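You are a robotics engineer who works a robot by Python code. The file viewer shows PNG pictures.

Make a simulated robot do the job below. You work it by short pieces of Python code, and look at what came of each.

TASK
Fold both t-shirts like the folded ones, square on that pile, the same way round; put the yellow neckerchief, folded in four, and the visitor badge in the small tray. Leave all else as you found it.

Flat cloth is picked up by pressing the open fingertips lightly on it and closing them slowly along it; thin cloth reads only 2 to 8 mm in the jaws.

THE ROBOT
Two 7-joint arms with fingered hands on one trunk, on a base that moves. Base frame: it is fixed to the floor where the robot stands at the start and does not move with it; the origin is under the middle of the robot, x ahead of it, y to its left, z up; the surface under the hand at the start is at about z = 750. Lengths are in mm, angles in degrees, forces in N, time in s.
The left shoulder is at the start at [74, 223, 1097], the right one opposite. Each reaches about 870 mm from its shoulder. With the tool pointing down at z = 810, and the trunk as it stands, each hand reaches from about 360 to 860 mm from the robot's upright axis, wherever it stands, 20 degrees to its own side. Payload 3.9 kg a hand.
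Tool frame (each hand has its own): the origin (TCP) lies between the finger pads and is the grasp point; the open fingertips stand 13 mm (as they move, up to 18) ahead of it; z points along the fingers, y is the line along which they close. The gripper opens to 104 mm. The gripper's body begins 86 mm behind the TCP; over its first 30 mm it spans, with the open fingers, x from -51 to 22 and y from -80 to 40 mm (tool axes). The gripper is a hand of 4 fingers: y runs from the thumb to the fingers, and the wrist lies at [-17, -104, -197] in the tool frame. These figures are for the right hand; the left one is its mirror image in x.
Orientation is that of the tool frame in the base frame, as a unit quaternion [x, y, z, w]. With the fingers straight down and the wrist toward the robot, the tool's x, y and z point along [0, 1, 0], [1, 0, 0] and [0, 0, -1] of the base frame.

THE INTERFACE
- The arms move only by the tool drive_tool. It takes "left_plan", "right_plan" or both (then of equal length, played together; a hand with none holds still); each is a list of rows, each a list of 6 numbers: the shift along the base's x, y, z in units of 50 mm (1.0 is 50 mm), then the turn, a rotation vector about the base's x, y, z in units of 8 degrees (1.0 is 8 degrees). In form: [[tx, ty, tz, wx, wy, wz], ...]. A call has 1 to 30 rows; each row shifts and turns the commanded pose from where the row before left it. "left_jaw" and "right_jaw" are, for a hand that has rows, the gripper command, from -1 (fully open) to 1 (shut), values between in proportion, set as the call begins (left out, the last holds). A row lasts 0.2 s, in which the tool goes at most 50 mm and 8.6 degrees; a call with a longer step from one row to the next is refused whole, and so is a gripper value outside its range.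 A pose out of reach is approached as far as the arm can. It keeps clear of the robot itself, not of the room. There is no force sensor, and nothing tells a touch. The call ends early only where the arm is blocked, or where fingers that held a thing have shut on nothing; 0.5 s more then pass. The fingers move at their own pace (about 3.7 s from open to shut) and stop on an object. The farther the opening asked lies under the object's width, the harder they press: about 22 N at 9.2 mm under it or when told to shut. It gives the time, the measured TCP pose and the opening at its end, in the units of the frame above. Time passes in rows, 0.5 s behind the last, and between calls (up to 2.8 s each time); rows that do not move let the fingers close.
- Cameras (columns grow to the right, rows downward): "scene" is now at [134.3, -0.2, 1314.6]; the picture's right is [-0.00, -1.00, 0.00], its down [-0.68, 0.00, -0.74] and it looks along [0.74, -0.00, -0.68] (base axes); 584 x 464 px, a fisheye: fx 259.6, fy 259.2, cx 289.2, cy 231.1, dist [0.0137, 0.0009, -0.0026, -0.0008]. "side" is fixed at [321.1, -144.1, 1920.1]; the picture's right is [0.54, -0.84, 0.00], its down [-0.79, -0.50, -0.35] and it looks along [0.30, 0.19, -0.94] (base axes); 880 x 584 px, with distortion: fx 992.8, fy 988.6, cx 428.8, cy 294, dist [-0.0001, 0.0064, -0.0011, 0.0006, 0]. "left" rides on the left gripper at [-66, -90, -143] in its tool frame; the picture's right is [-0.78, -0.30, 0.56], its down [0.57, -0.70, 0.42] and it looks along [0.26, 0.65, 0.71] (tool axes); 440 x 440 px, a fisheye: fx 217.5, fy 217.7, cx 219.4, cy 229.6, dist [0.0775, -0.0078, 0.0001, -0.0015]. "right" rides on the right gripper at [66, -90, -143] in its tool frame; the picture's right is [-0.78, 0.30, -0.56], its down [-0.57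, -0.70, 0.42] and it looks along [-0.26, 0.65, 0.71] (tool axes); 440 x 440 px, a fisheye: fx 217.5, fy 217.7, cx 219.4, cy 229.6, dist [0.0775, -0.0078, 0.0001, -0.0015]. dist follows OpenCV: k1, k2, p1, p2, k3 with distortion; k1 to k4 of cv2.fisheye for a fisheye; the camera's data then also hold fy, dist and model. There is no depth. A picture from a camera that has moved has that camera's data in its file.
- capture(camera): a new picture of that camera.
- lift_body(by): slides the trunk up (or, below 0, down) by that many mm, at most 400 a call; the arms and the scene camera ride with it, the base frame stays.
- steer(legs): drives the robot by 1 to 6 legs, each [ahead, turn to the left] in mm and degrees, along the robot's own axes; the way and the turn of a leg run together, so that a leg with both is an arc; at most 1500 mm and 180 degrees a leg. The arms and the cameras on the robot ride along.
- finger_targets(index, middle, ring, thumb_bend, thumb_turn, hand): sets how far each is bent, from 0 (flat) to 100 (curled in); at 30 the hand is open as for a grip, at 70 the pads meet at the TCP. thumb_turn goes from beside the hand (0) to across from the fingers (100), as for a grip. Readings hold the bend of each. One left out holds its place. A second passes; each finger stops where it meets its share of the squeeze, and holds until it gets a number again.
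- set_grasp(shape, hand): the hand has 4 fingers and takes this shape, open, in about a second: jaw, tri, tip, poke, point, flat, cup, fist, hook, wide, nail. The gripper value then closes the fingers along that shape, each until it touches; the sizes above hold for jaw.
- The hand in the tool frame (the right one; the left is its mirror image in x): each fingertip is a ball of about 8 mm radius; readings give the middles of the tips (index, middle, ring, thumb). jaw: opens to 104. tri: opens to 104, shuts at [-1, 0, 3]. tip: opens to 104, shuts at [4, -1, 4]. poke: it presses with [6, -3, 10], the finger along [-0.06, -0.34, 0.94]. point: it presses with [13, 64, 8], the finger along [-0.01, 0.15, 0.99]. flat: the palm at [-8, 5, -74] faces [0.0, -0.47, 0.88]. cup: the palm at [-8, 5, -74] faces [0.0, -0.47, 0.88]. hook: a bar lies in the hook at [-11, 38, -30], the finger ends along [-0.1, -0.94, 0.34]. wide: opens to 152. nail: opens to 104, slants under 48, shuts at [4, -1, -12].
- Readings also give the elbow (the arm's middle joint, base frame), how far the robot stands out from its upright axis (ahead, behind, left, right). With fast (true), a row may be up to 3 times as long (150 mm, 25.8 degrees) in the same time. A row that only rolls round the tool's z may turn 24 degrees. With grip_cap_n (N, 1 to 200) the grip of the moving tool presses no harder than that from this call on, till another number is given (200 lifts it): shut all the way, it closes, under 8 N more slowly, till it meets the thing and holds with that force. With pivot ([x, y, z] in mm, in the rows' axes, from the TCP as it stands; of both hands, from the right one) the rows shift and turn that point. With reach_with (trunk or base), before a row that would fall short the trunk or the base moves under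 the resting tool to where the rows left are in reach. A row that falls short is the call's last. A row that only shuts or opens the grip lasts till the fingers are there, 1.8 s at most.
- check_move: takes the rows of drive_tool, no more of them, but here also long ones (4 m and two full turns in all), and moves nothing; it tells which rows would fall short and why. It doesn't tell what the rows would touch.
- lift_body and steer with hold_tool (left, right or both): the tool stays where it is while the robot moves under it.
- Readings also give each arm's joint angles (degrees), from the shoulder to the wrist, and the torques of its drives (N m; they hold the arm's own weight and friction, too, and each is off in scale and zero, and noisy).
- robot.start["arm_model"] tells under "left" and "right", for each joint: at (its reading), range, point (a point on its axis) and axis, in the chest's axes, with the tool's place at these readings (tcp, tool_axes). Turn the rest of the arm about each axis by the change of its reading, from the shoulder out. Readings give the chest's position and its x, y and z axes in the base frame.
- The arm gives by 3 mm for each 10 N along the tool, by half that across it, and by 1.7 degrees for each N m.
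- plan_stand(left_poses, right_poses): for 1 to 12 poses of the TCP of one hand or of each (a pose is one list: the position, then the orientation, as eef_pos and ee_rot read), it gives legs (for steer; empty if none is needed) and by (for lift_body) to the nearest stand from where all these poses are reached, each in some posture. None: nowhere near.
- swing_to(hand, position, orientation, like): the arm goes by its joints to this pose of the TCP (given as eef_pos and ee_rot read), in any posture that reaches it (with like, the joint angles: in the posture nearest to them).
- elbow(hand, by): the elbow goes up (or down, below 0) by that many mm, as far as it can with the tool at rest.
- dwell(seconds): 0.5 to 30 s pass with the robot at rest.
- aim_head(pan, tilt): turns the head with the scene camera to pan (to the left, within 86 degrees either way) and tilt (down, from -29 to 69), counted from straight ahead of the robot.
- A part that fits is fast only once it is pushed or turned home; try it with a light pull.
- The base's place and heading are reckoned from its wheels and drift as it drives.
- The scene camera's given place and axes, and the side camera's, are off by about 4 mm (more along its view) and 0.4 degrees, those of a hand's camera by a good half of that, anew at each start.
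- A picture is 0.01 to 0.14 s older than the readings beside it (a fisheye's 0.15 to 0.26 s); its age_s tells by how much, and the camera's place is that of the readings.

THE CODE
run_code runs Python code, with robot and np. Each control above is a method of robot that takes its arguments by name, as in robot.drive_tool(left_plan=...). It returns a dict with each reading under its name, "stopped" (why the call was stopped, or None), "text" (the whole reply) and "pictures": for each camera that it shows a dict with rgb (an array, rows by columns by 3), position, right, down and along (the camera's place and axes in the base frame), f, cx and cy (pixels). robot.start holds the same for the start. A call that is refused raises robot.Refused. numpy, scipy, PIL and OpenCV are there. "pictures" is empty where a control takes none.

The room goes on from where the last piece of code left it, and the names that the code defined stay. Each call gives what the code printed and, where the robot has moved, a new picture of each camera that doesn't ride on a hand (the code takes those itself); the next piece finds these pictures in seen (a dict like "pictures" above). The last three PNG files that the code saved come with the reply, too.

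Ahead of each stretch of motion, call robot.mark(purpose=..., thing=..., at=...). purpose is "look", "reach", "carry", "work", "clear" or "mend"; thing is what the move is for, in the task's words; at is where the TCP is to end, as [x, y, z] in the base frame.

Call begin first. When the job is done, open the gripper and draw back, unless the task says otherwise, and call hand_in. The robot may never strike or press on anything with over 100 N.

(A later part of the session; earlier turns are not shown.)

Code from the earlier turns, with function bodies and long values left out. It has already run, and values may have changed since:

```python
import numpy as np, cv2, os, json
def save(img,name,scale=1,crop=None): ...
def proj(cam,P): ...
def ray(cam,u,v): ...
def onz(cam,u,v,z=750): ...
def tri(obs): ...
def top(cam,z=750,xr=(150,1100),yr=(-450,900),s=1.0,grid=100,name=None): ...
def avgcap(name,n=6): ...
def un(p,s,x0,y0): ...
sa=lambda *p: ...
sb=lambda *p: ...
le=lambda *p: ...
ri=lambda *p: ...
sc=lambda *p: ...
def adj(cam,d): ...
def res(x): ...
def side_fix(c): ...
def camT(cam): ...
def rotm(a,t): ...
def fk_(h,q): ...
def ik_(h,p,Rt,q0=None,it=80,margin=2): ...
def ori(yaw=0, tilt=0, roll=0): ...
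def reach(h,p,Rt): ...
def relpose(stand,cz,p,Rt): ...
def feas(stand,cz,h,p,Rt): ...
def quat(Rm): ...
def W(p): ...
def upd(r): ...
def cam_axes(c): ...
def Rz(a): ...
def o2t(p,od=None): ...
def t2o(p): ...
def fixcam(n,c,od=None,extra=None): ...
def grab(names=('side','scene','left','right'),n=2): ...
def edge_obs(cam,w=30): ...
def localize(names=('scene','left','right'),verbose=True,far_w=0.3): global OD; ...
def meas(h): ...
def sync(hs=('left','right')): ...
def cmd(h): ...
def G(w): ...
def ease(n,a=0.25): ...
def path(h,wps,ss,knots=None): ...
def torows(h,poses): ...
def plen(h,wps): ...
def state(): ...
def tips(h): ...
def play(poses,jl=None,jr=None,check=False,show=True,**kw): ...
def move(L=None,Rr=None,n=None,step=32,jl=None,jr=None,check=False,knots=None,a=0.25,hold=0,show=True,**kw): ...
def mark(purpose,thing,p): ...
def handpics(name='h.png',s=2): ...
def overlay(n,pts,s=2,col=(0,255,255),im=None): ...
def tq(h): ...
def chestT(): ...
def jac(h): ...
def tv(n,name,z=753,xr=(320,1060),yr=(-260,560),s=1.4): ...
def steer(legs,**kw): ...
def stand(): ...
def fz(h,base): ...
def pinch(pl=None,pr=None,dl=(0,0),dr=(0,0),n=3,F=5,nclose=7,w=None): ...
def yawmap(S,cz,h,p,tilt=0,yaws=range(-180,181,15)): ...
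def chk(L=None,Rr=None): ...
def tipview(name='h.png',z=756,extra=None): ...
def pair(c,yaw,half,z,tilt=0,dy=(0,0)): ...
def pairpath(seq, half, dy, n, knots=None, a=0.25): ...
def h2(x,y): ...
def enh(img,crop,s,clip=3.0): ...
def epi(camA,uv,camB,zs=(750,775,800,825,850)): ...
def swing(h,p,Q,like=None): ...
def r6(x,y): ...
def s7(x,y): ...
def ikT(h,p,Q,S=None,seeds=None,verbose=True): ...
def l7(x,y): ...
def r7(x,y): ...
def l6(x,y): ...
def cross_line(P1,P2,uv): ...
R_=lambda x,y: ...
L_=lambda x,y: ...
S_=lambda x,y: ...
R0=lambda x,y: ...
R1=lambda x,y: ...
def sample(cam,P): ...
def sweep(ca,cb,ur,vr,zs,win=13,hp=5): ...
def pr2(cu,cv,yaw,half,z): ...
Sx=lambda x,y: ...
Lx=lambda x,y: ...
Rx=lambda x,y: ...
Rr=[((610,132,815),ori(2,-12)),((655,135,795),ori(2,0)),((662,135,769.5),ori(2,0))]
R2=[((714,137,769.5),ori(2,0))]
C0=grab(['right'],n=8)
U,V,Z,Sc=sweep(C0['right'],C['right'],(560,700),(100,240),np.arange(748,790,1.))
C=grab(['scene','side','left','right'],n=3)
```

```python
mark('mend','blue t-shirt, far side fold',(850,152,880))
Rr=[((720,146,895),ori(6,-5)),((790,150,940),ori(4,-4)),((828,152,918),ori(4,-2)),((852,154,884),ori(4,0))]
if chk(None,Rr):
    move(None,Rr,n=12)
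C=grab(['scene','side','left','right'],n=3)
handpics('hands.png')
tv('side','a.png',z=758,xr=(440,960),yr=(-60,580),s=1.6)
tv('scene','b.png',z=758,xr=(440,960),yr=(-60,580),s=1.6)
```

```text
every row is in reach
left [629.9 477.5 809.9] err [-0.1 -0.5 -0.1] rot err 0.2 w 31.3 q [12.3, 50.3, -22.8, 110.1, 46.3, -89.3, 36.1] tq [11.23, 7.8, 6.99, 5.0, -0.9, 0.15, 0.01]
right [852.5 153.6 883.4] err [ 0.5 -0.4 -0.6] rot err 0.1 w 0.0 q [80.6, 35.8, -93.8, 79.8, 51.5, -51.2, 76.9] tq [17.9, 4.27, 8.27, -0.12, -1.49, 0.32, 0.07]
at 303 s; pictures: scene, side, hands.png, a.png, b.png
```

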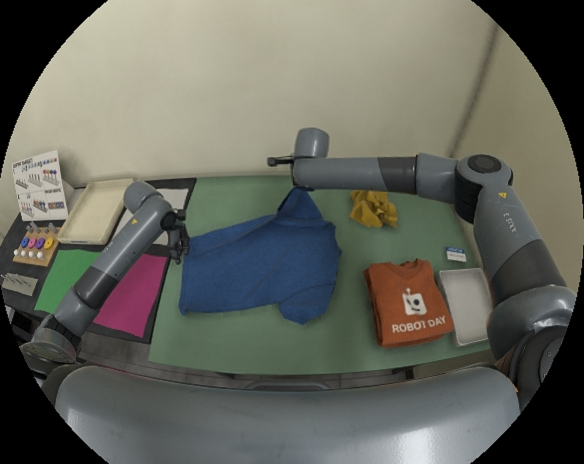

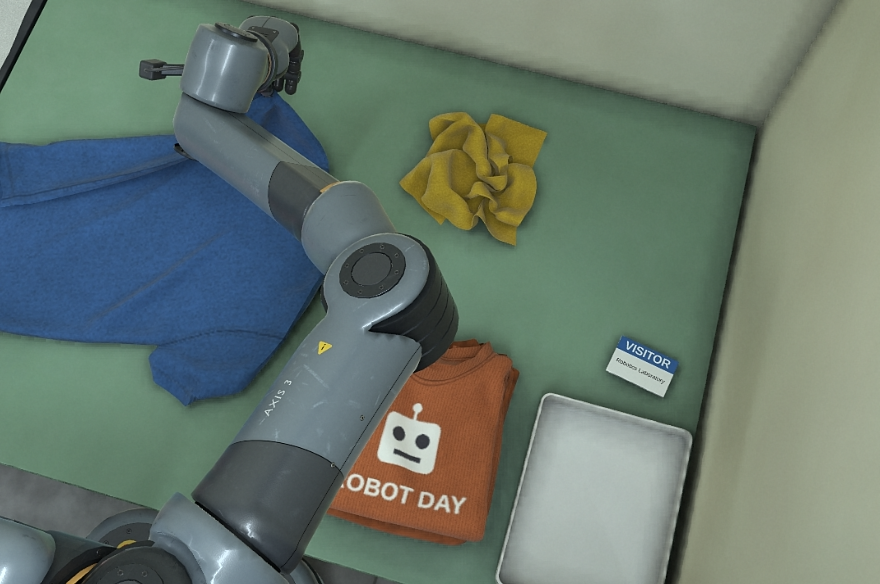

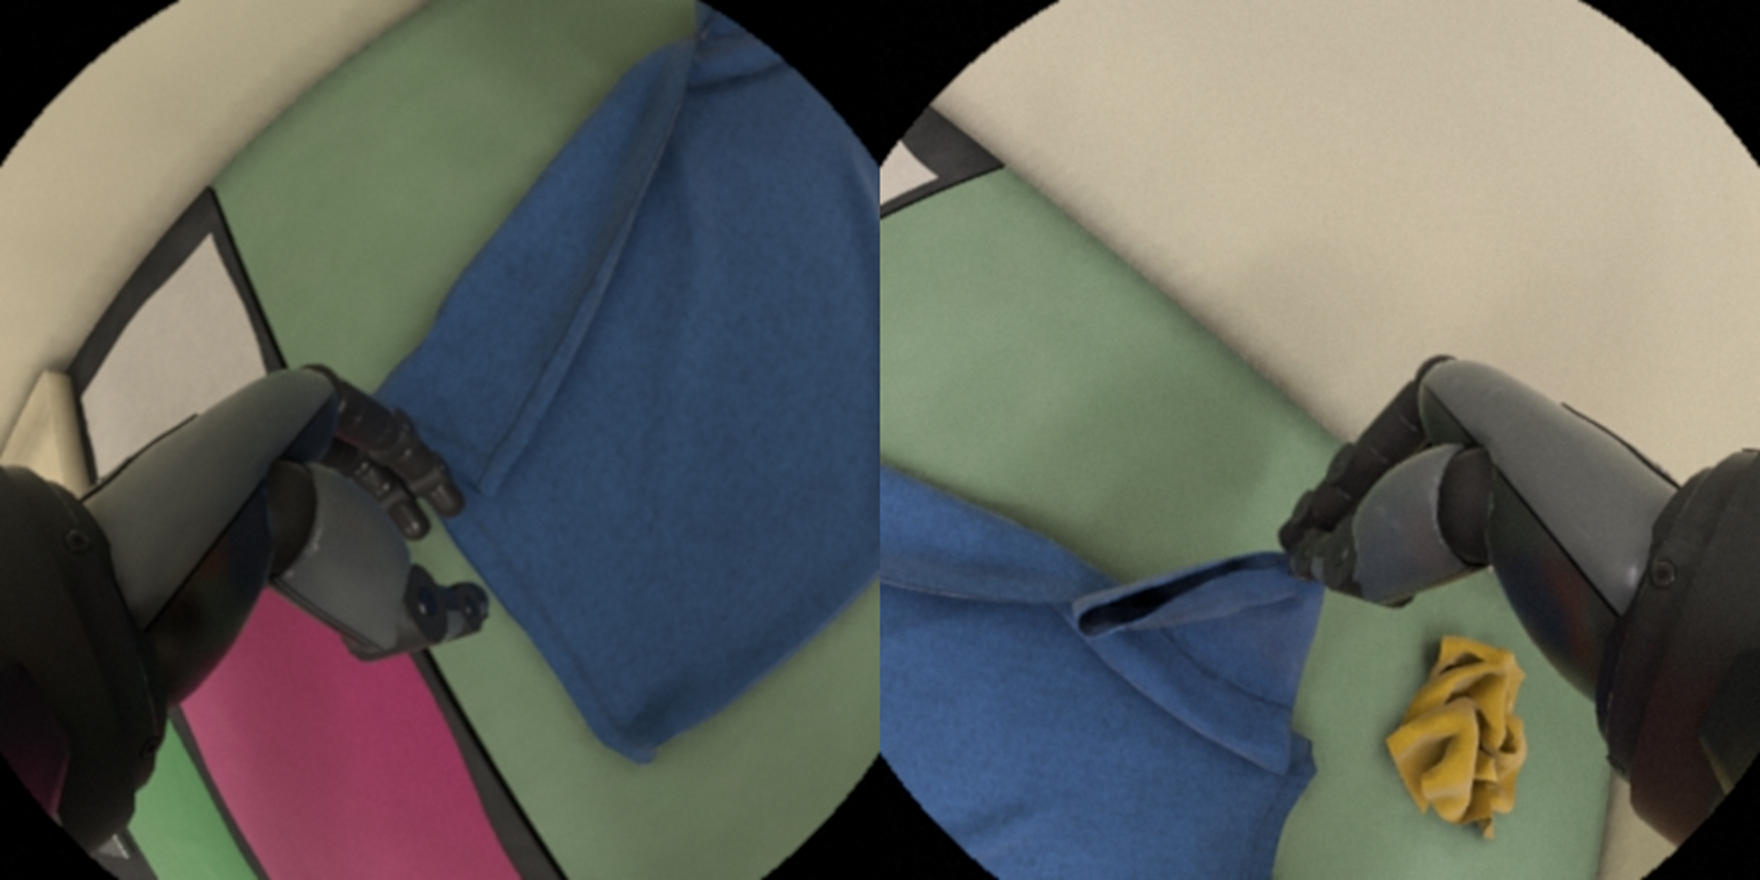

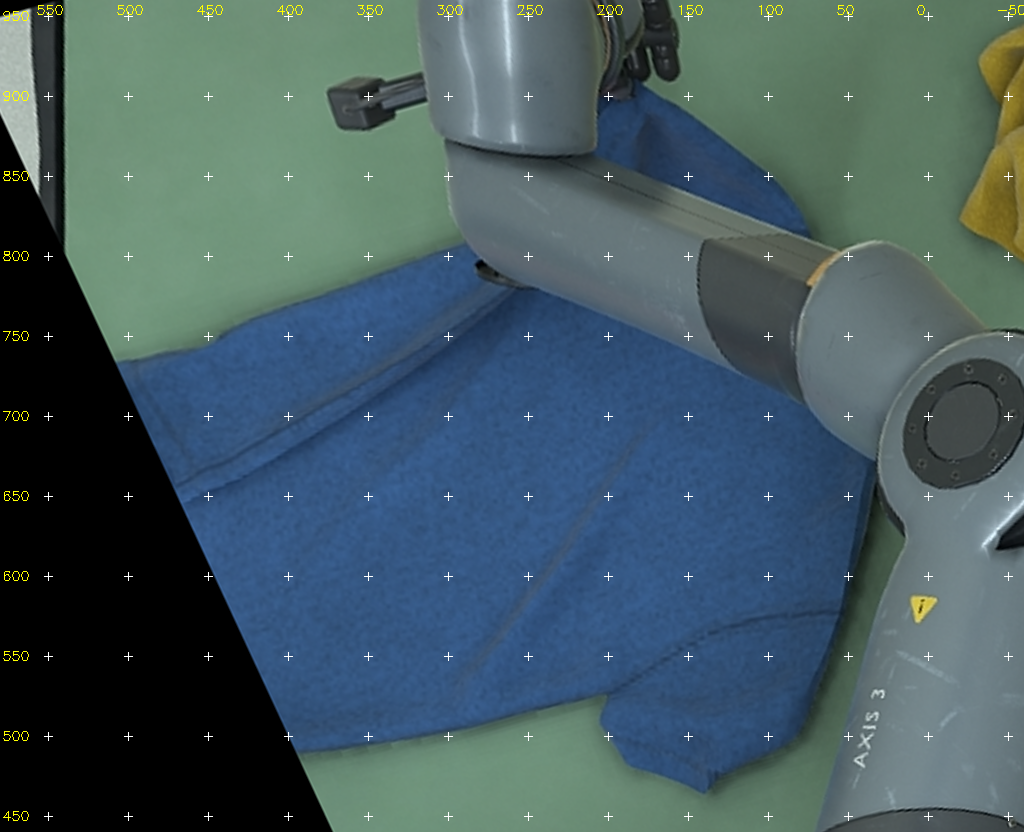

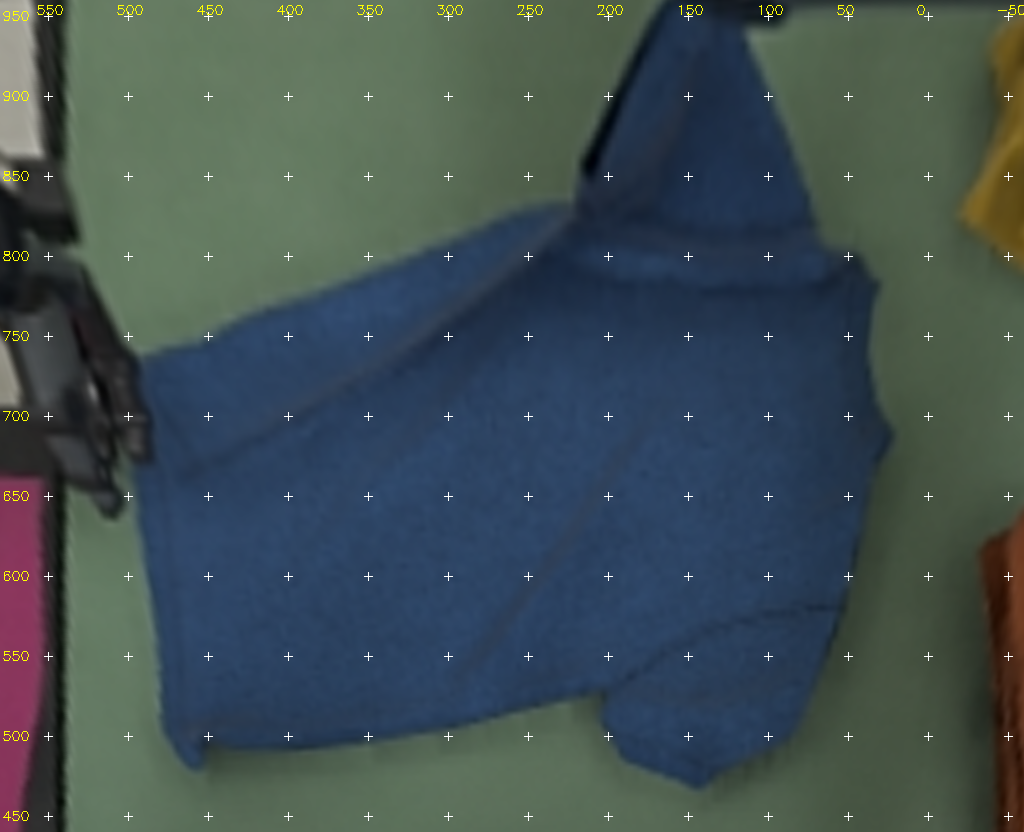

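```python
Rr=[((895,157,856),ori(4,9)),((932,160,826),ori(4,17))]
if chk(None,Rr):
    move(None,Rr,n=6)
C=grab(['scene','side','left','right'],n=2)
handpics('hands.png')
tv('scene','b.png',z=758,xr=(440,1000),yr=(-60,580),s=1.4)
```

```text
every row is in reach
left [629.9 477.7 809.9] err [-0.1 -0.3 -0.1] rot err 0.2 w 31.3 q [12.3, 50.3, -22.8, 110.1, 46.3, -89.3, 36.1] tq [11.6, 7.32, 7.11, 4.8, -0.9, 0.18, 0.02]
right [932.3 159.  825.6] err [ 0.3 -1.  -0.4] rot err 0.1 w 0.0 q [70.3, 20.9, -95.2, 50.8, 22.4, -34.6, 91.6] tq [18.61, 2.76, 5.93, -0.09, -1.1, 0.13, 0.13]
at 305 s; pictures: scene, side, hands.png, b.png
```

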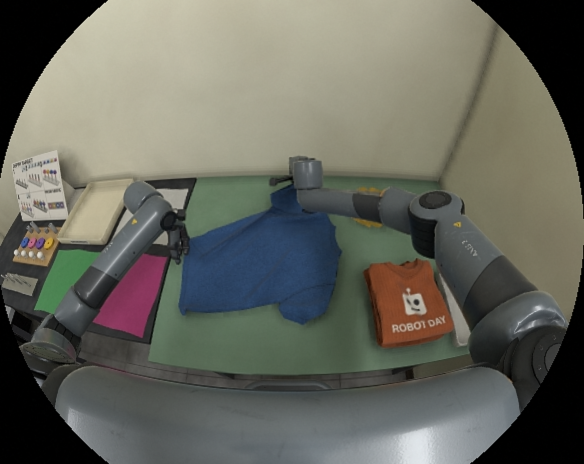

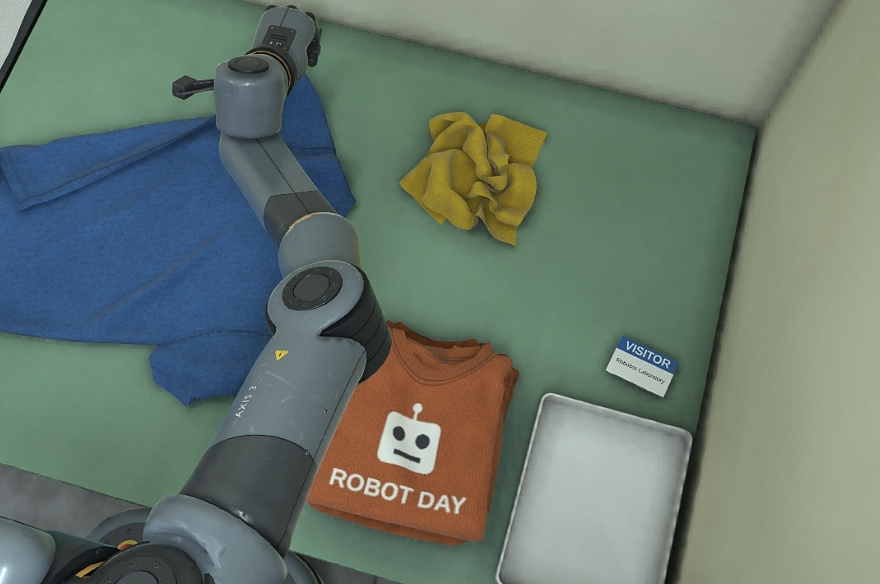

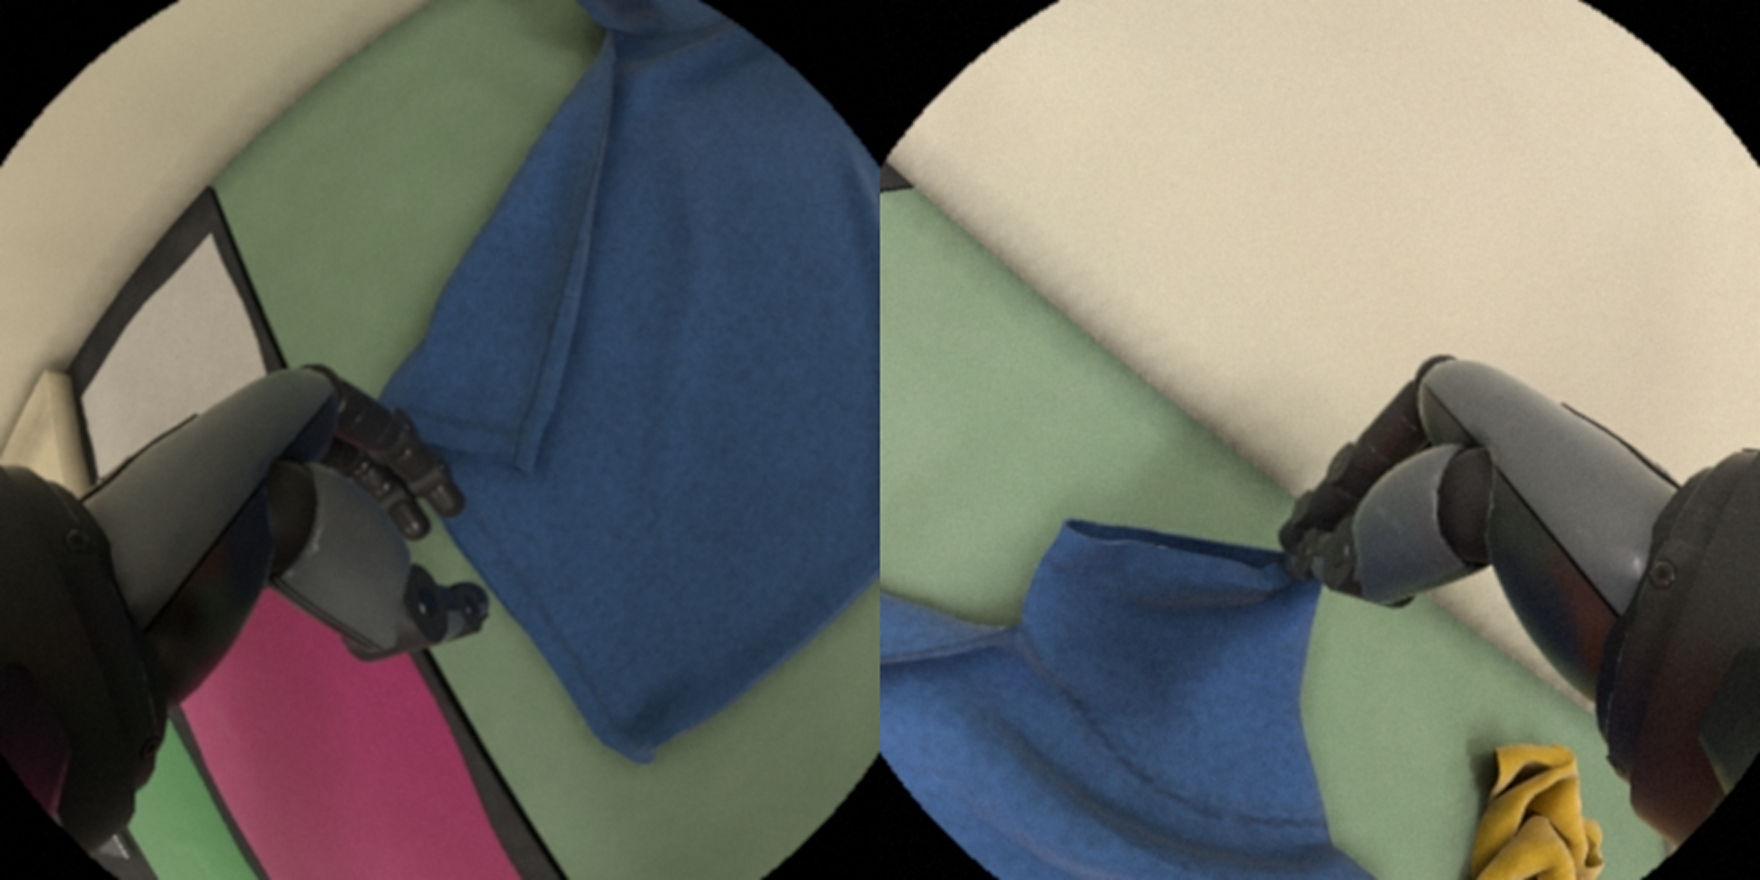

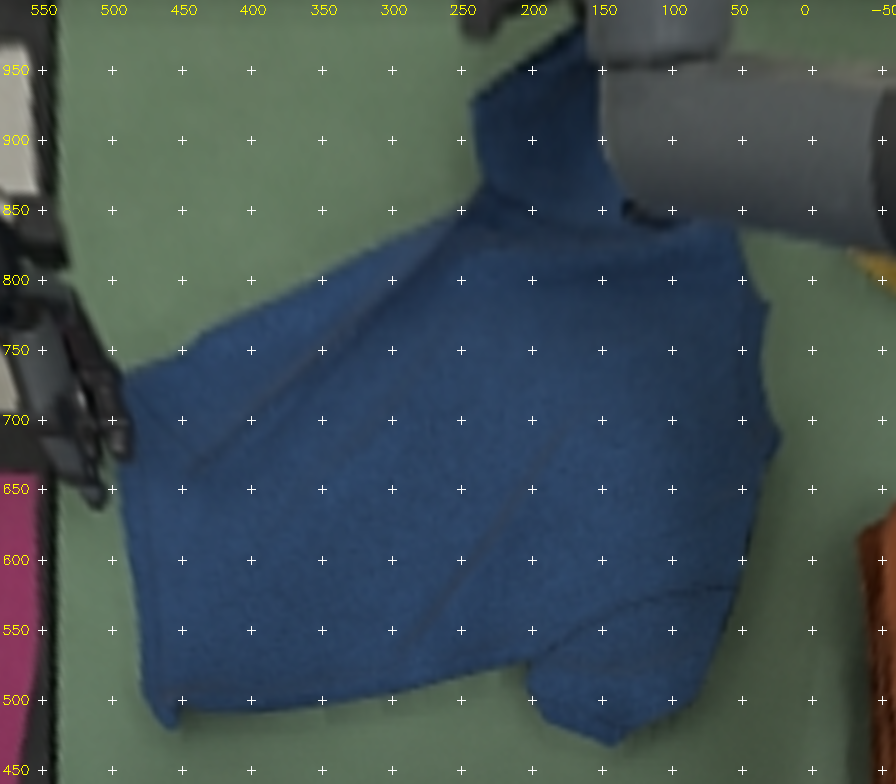

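```python
mark('work','blue t-shirt, fold far side',(735,138,796))
Rr=[((880,158,833),ori(6,8)),((830,152,832),ori(8,0)),((780,145,818),ori(10,-5)),((738,139,797),ori(10,-8))]
if chk(None,Rr):
    move(None,Rr,n=10)
C=grab(['scene','side','left','right'],n=2)
handpics('hands.png')
tv('side','a.png',z=760,xr=(440,900),yr=(-60,580),s=1.6)
tv('scene','b.png',z=760,xr=(440,900),yr=(-60,580),s=1.6)
```

```text
every row is in reach
left [630.  477.7 810. ] err [-0.  -0.3  0. ] rot err 0.2 w 31.3 q [12.3, 50.4, -22.7, 110.3, 46.5, -89.6, 36.1] tq [11.46, 8.11, 6.93, 4.87, -0.93, 0.23, 0.01]
right [737.9 138.3 796.6] err [-0.1 -0.7 -0.4] rot err 0.1 w 0.0 q [73.7, 43.5, -99.1, 97.6, 44.3, -50.7, 82.6] tq [15.91, 3.95, 7.83, 1.65, -1.18, 0.16, 0.03]
at 308 s; pictures: scene, side, hands.png, a.png, b.png
```

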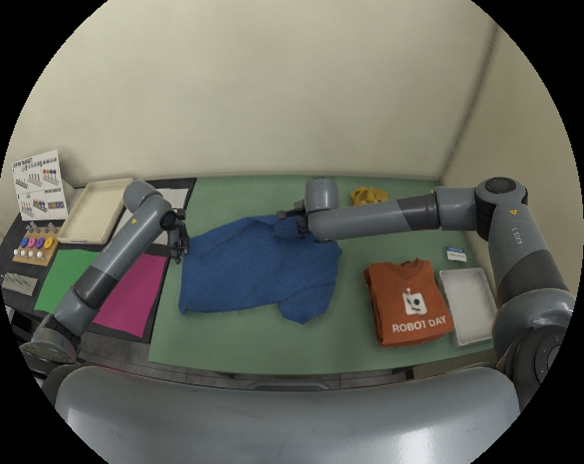

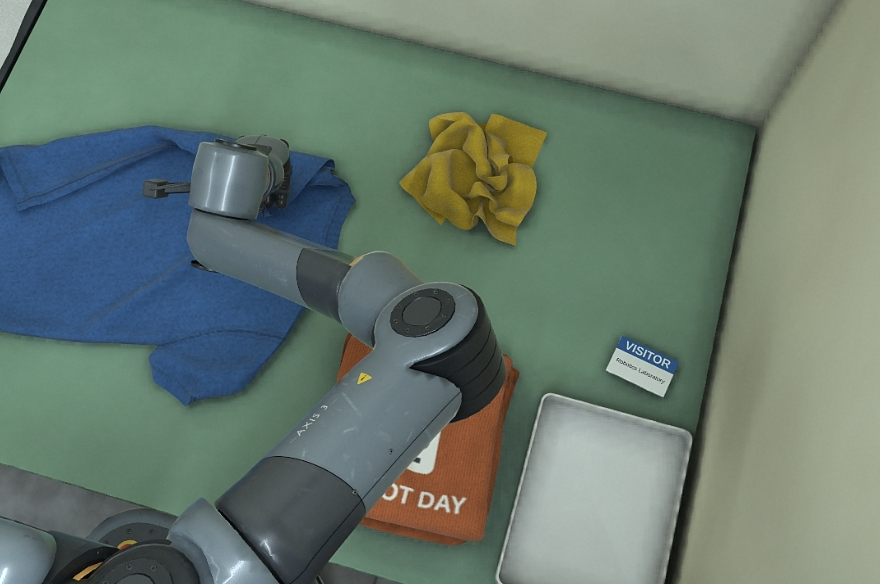

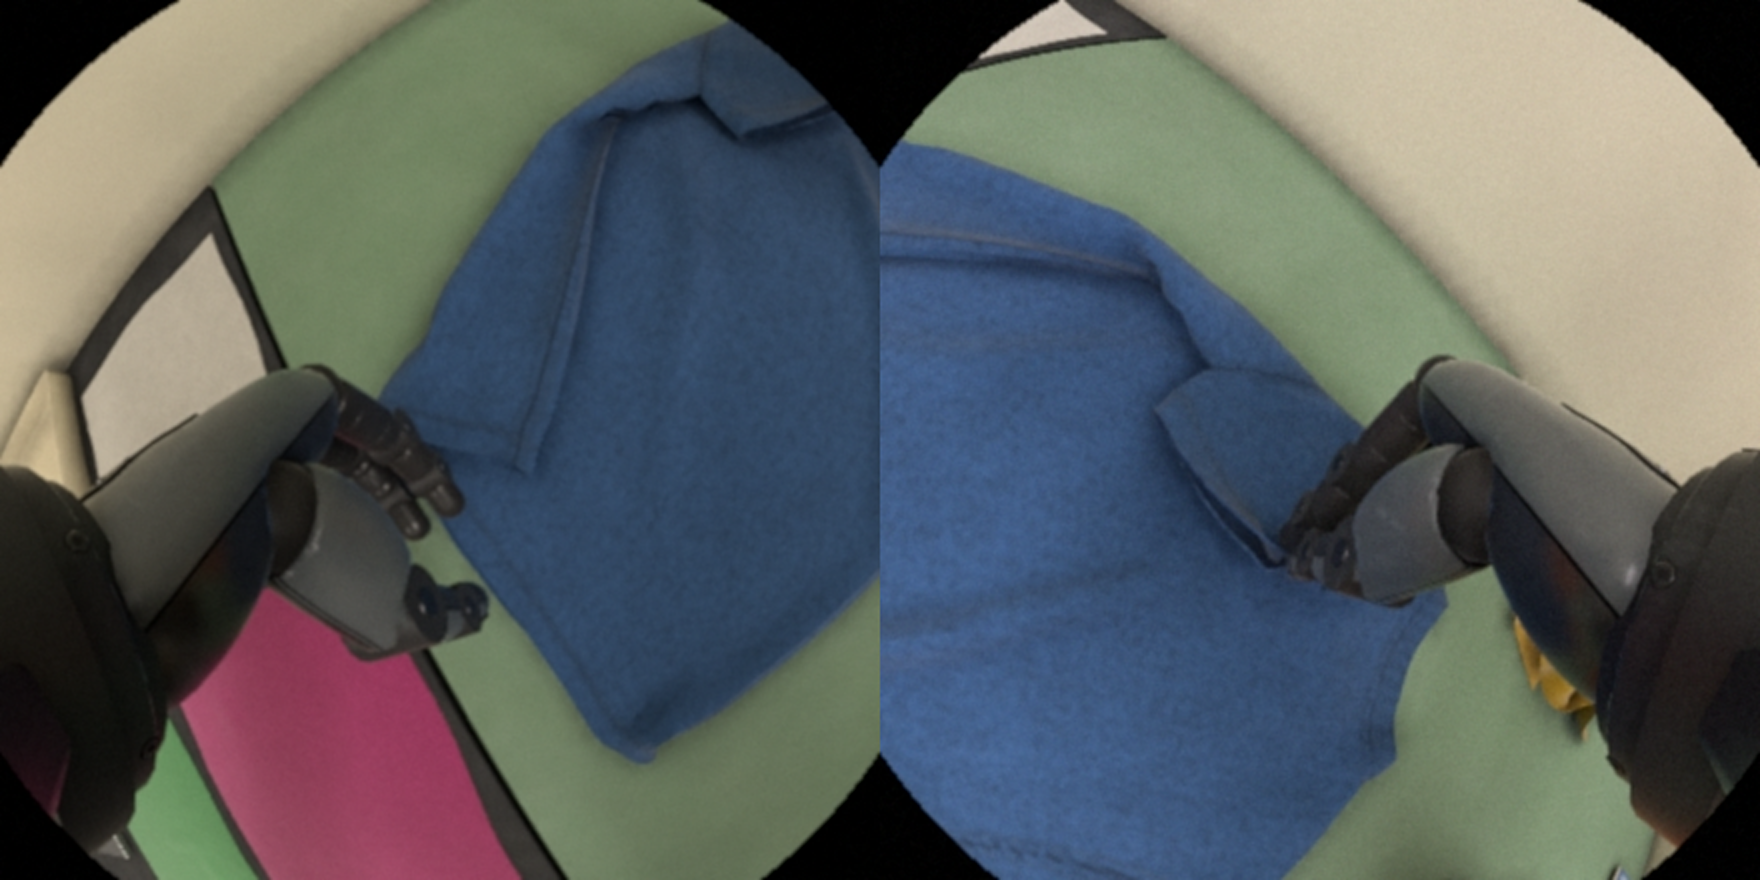

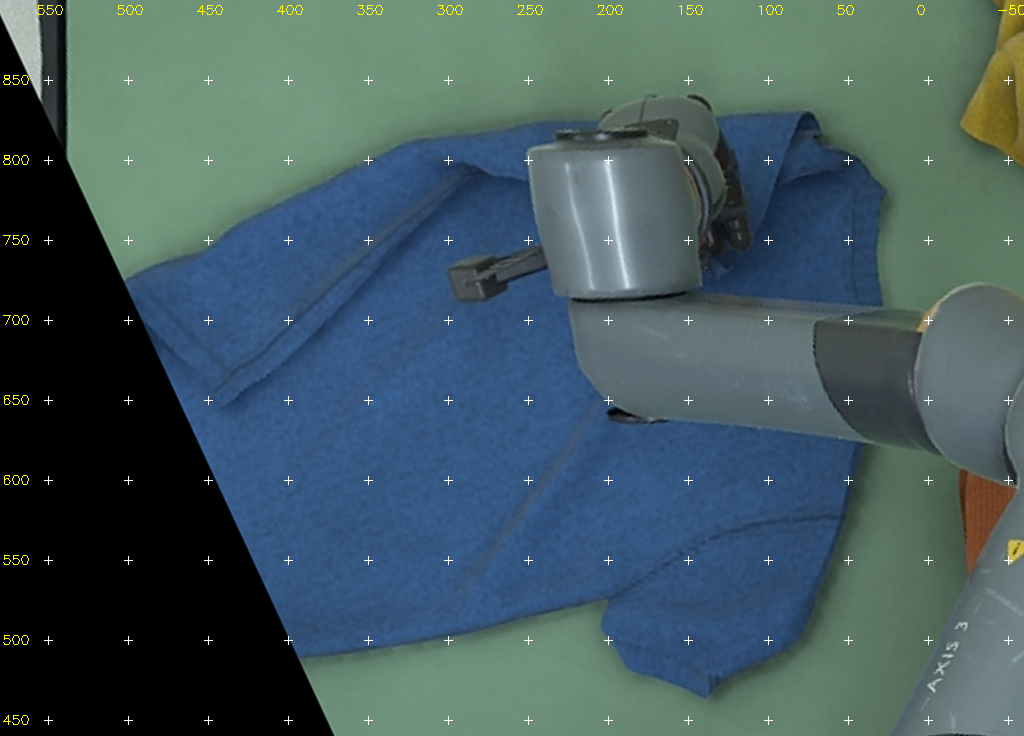

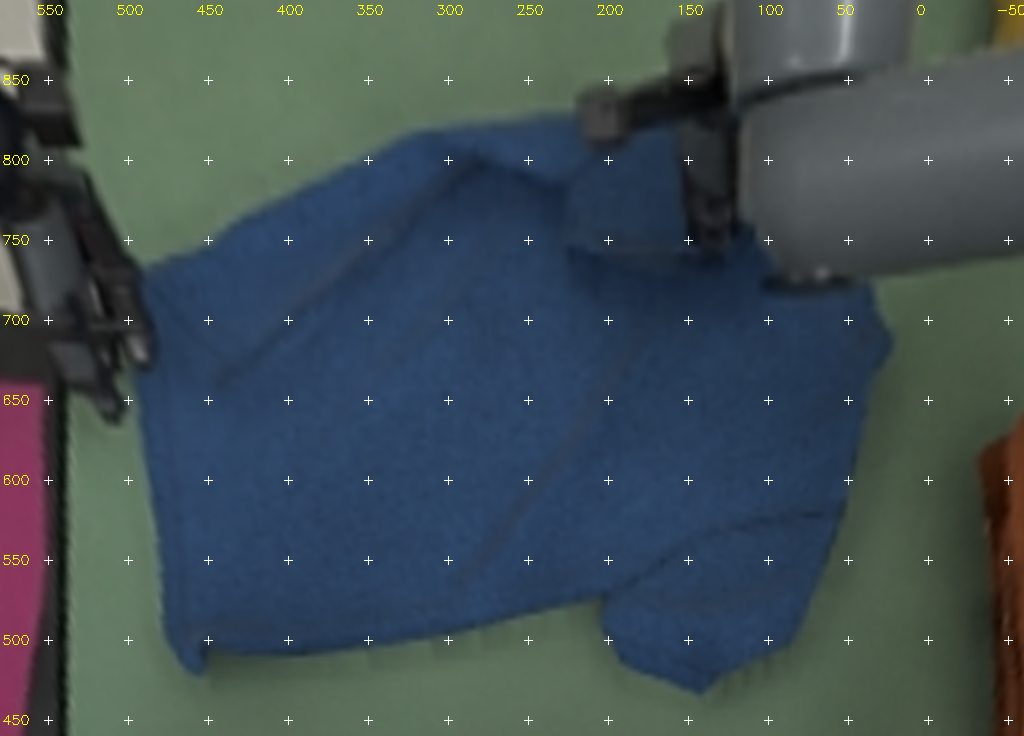

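```python
mark('reach','blue t-shirt, far hem corner',(664,440,772))
C0=grab(['left'],n=6)
move([((650,455,806),ori(1,-10)),((664,440,796),ori(0,4))],None,n=5,jl=G(36))
C=grab(['scene','side','left','right'],n=6)
tipview('hands.png',z=760)
U,V,Z,Sc=sweep(C0['left'],C['left'],(610,730),(380,480),np.arange(748,790,1.))
print('     '+' '.join('%7d'%v for v in V[0,::10]))
for i in range(0,U.shape[0],10):
    print('%4d '%U[i,0]+' '.join('%3d(%2d)'%(Z[i,j],Sc[i,j]*100) for j in range(0,U.shape[1],10)))
```

```text
left [663.5 439.1 795.6] err [-0.5 -0.9 -0.4] rot err 0.3 w 36.4 q [-2.9, 45.9, -26.0, 118.2, 11.4, -58.8, 43.8] tq [7.74, 5.55, 5.91, 6.15, -1.22, 0.69, 0.04]
right [738.5 138.4 796.7] err [ 0.5 -0.6 -0.3] rot err 0.1 w 0.0 q [73.7, 43.4, -99.1, 97.4, 44.5, -50.7, 82.4] tq [15.86, 3.71, 7.87, 1.54, -1.3, 0.15, 0.07]
         480     470     460     450     440     430     420     410     400     390
 730 761(61) 762(46) 756(28) 773(39) 750(30) 779(37) 785(23) 788(12) 755(27) 771(46)
 720 789(40) 788(33) 763(14) 751(24) 751(25) 757(14) 756(18) 776(25) 761(10) 777(17)
 710 778( 5) 763(14) 764(35) 748(10) 754( 9) 757(23) 756(28) 757(28) 758(40) 759(68)
 700 771(43) 767(33) 767(36) 760(24) 755( 3) 758(38) 757(49) 757(69) 758(80) 758(73)
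 690 753(67) 767(63) 774(46) 777(42) 757(30) 757(39) 756(69) 757(83) 756(82) 753(93)
 680 757(76) 772(63) 781(71) 785(55) 774(44) 757(73) 756(86) 754(81) 752(91) 753(89)
 670 755(44) 786(46) 786(65) 787(73) 756(52) 757(83) 755(86) 753(86) 752(83) 752(48)
 660 750(60) 789(53) 789(22) 765(48) 756(68) 755(89) 755(92) 754(80) 754(18) 751(29)
 650 752(56) 787(31) 768( 6) 770(29) 756(67) 755(86) 755(81) 756(40) 751( 7) 751(25)
 640 748(30) 748(31) 748(10) 748(27) 759(37) 755(46) 751(37) 750(20) 749(30) 748(29)
 630 782(34) 789(28) 779(18) 769(31) 769(31) 750(31) 749(52) 750(32) 750(36) 748(48)
 620 777(19) 788(42) 789(29) 748( 8) 767(15) 751(19) 751(37) 750(45) 750(36) 750(62)
at 309 s; pictures: scene, side, hands.png
```

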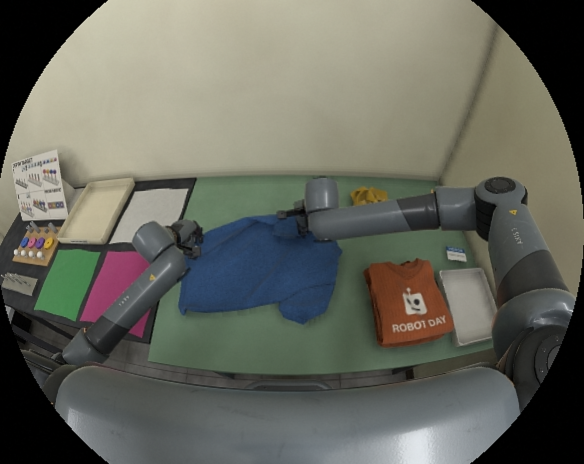

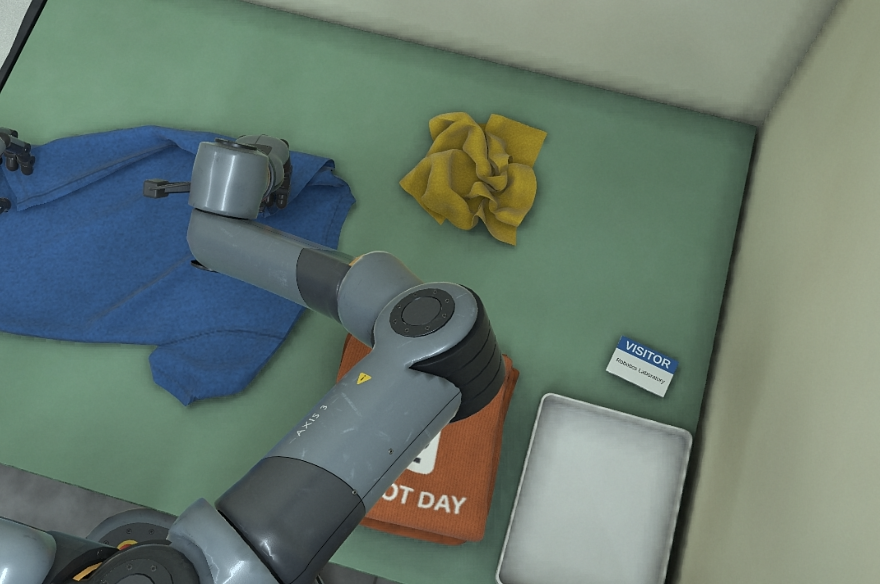

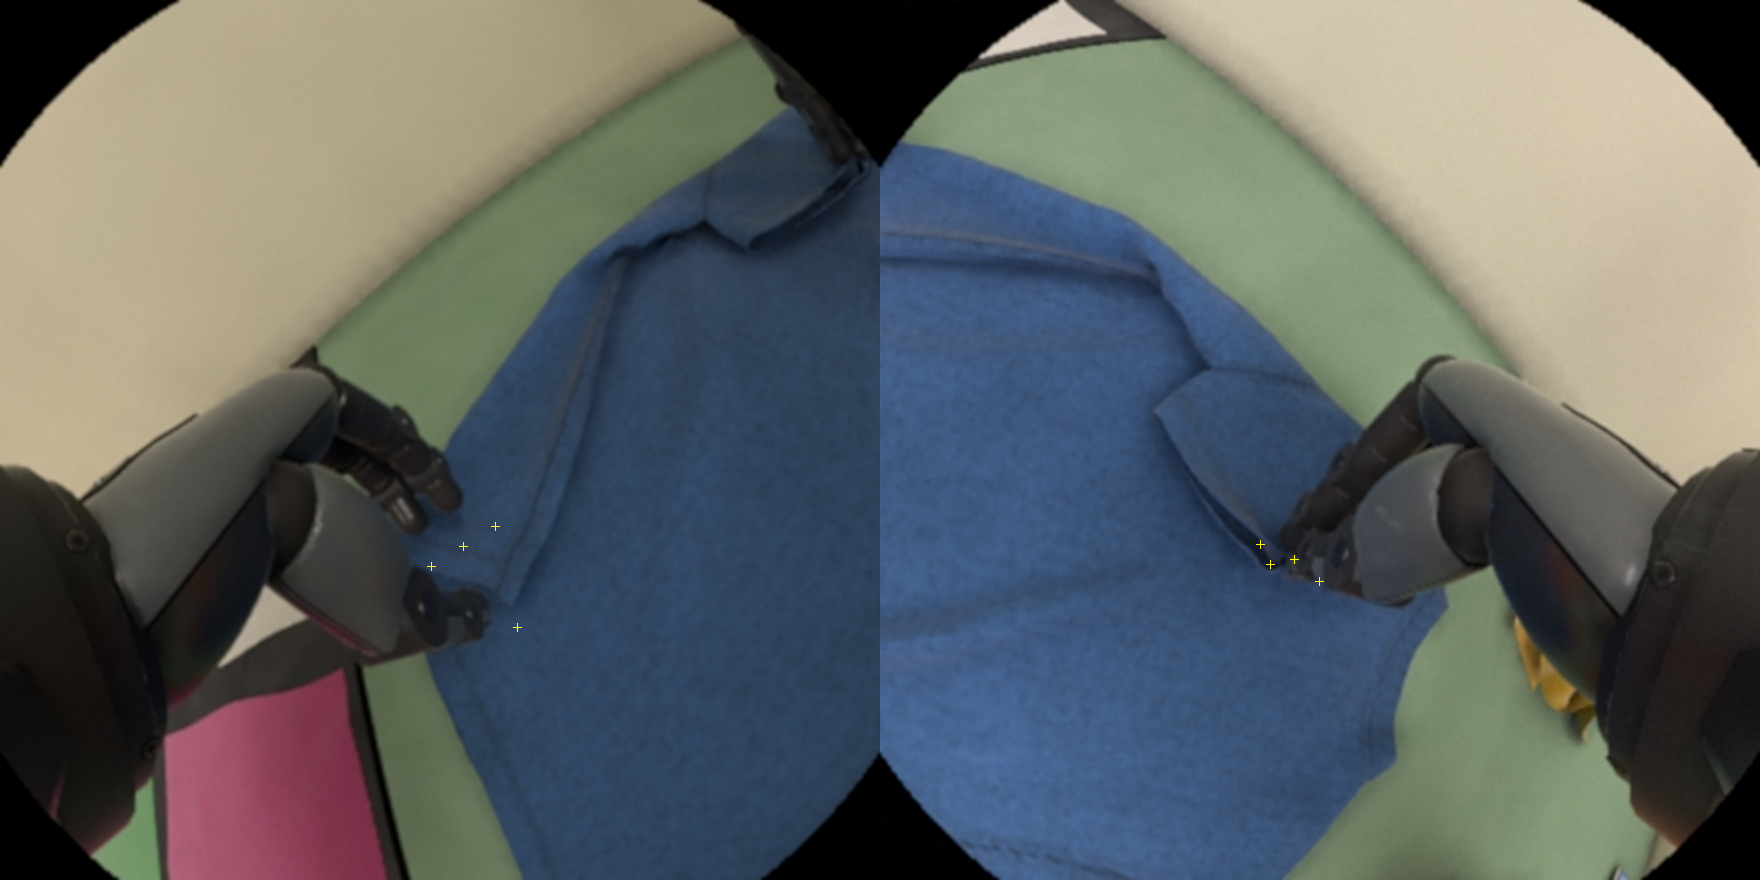

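```python
move([((664,440,769),ori(0,1))],None,n=3)
move([((664,440,769),ori(0,1))],None,n=1,jl=1,hold=7,show=False)
mark('work','blue t-shirt, fold far side',(690,482,786))
move([((668,446,786),ori(2,0)),((676,458,792),ori(5,0))],None,n=3)
C=grab(['scene','side','left','right'],n=2)
handpics('hands.png')
```

```text
left [664.4 439.4 767.9] err [ 0.4 -0.6 -1.1] rot err 0.4 w 36.4 q [-1.4, 44.5, -27.9, 113.7, 12.5, -58.1, 42.9] tq [8.54, 5.62, 6.02, 6.27, -1.25, 0.63, 0.08]
right [738.7 138.5 796.6] err [ 0.7 -0.5 -0.4] rot err 0.1 w 0.0 q [73.7, 43.4, -99.1, 97.4, 44.5, -50.7, 82.4] tq [15.88, 3.55, 8.08, 1.36, -1.25, 0.15, 0.05]
left [675.8 457.7 791.3] err [-0.2 -0.3 -0.7] rot err 0.1 w 0.0 q [0.9, 44.9, -25.0, 114.3, 15.1, -64.0, 44.8] tq [9.21, 5.76, 5.88, 6.14, -1.26, 0.47, 0.08]
right [738.7 138.6 796.7] err [ 0.7 -0.4 -0.3] rot err 0.1 w 0.0 q [73.7, 43.4, -99.1, 97.4, 44.5, -50.7, 82.4] tq [16.02, 3.92, 7.85, 1.22, -1.25, 0.12, 0.07]
at 316 s; pictures: scene, side, hands.png
```

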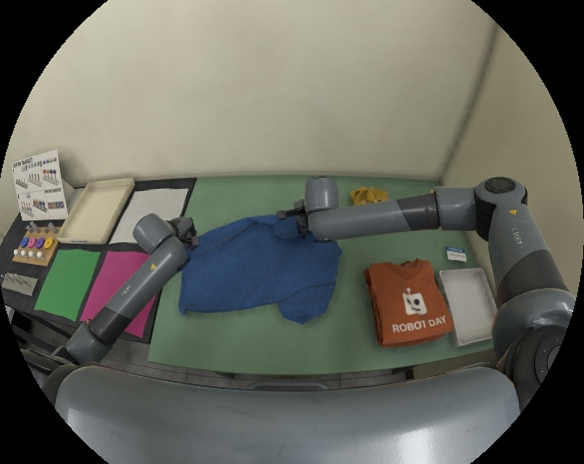

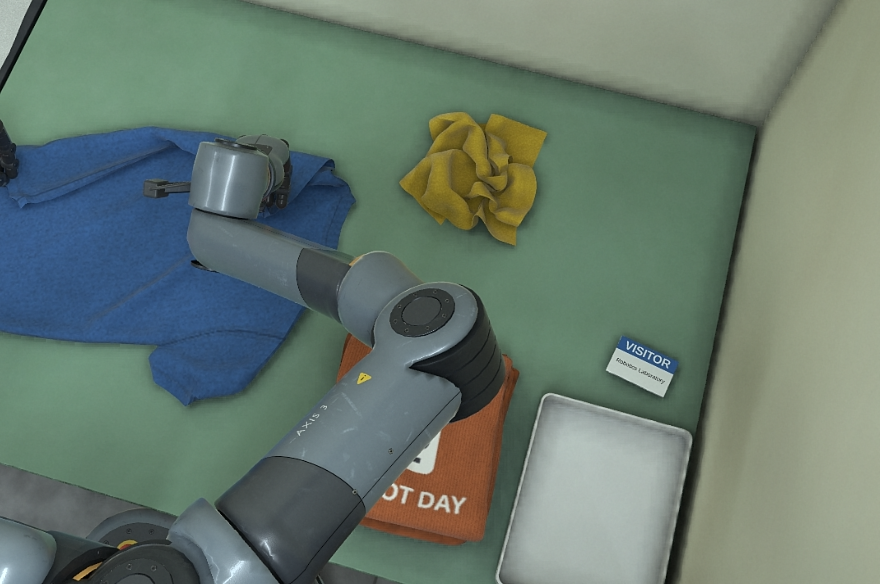

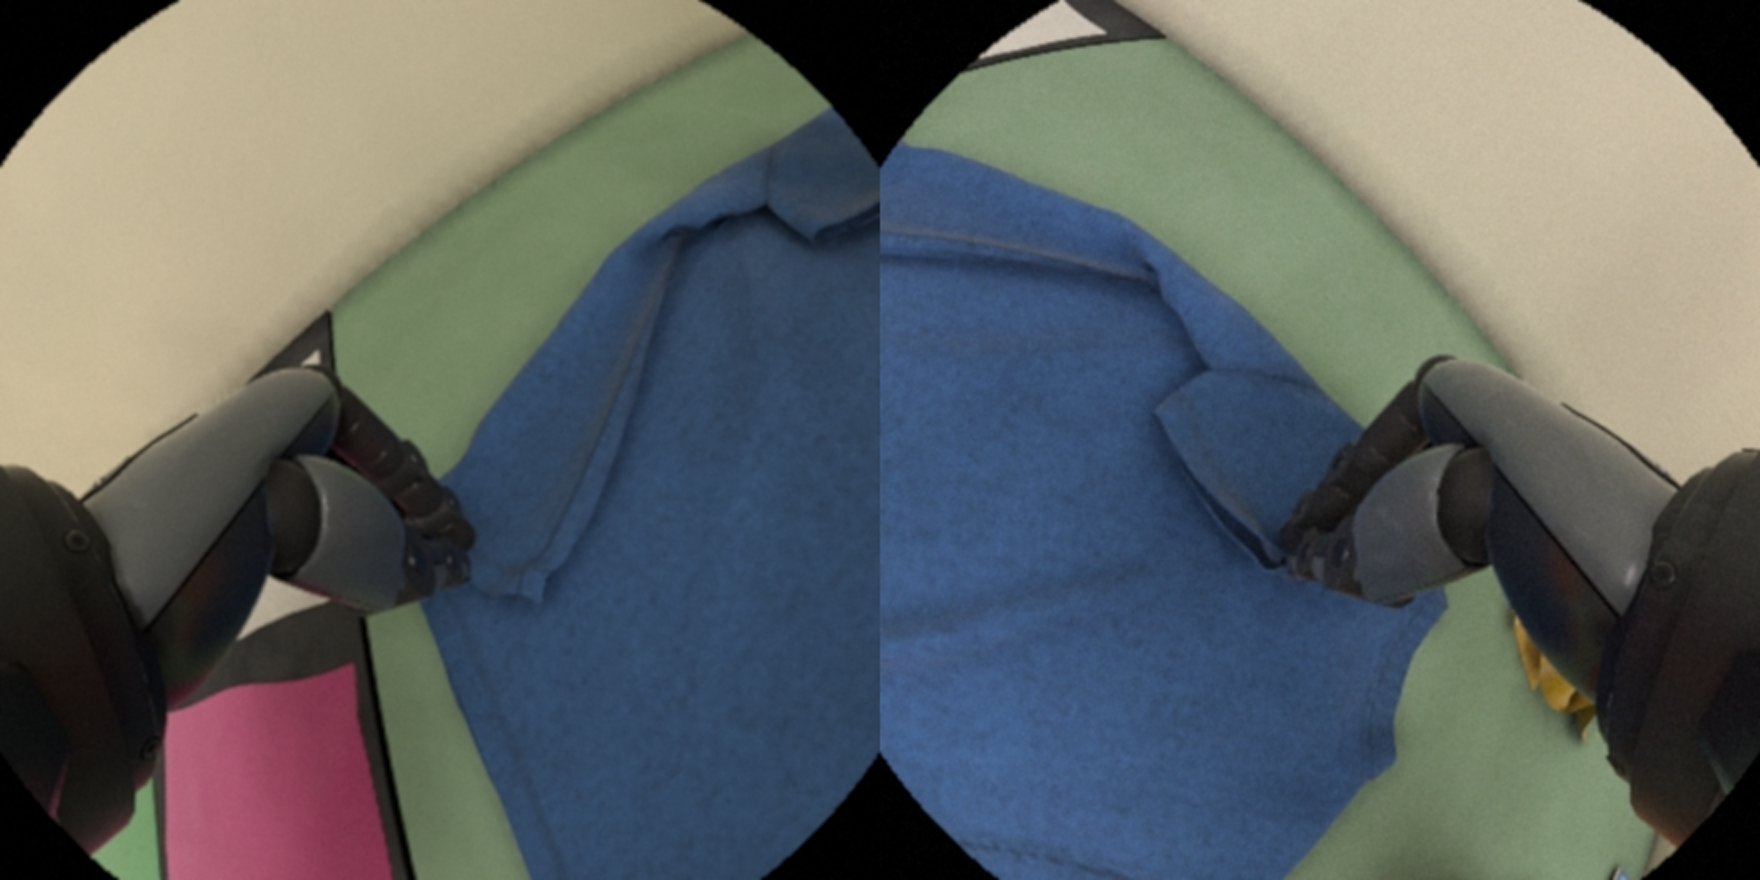

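```python
mark('mend','blue t-shirt, far hem corner',(667,439,766))
move([((670,444,788),ori(1,0)),((667,439,778),ori(0,0)),((667,439,766),ori(0,0))],None,n=7,jl=G(40))
move([((667,439,766),ori(0,0))],None,n=1,jl=1,hold=7,show=False)
mark('work','blue t-shirt, fold far side',(690,482,786))
move([((670,444,782),ori(2,0)),((678,456,790),ori(5,0))],None,n=3)
C=grab(['scene','side','left','right'],n=2)
handpics('hands.png')
```

```text
left [667.  439.  765.5] err [-0.  -0.  -0.5] rot err 0.3 w 38.2 q [-0.1, 43.9, -28.0, 112.7, 13.6, -59.4, 42.3] tq [7.76, 5.52, 5.59, 6.02, -1.08, 0.5, 0.06]
right [738.6 138.4 796.7] err [ 0.6 -0.6 -0.3] rot err 0.1 w 0.0 q [73.7, 43.4, -99.1, 97.4, 44.5, -50.7, 82.4] tq [15.67, 3.67, 8.18, 1.33, -1.29, 0.16, 0.1]
left [677.8 455.9 789.6] err [-0.2 -0.1 -0.4] rot err 0.2 w 0.0 q [1.4, 45.0, -25.7, 113.8, 14.9, -63.7, 45.4] tq [8.84, 5.92, 6.12, 6.3, -1.27, 0.41, 0.06]
right [738.8 138.6 796.6] err [ 0.8 -0.4 -0.4] rot err 0.1 w 0.0 q [73.7, 43.4, -99.1, 97.4, 44.5, -50.7, 82.4] tq [15.93, 3.72, 7.95, 1.49, -1.23, 0.13, 0.01]
at 322 s; pictures: scene, side, hands.png
```

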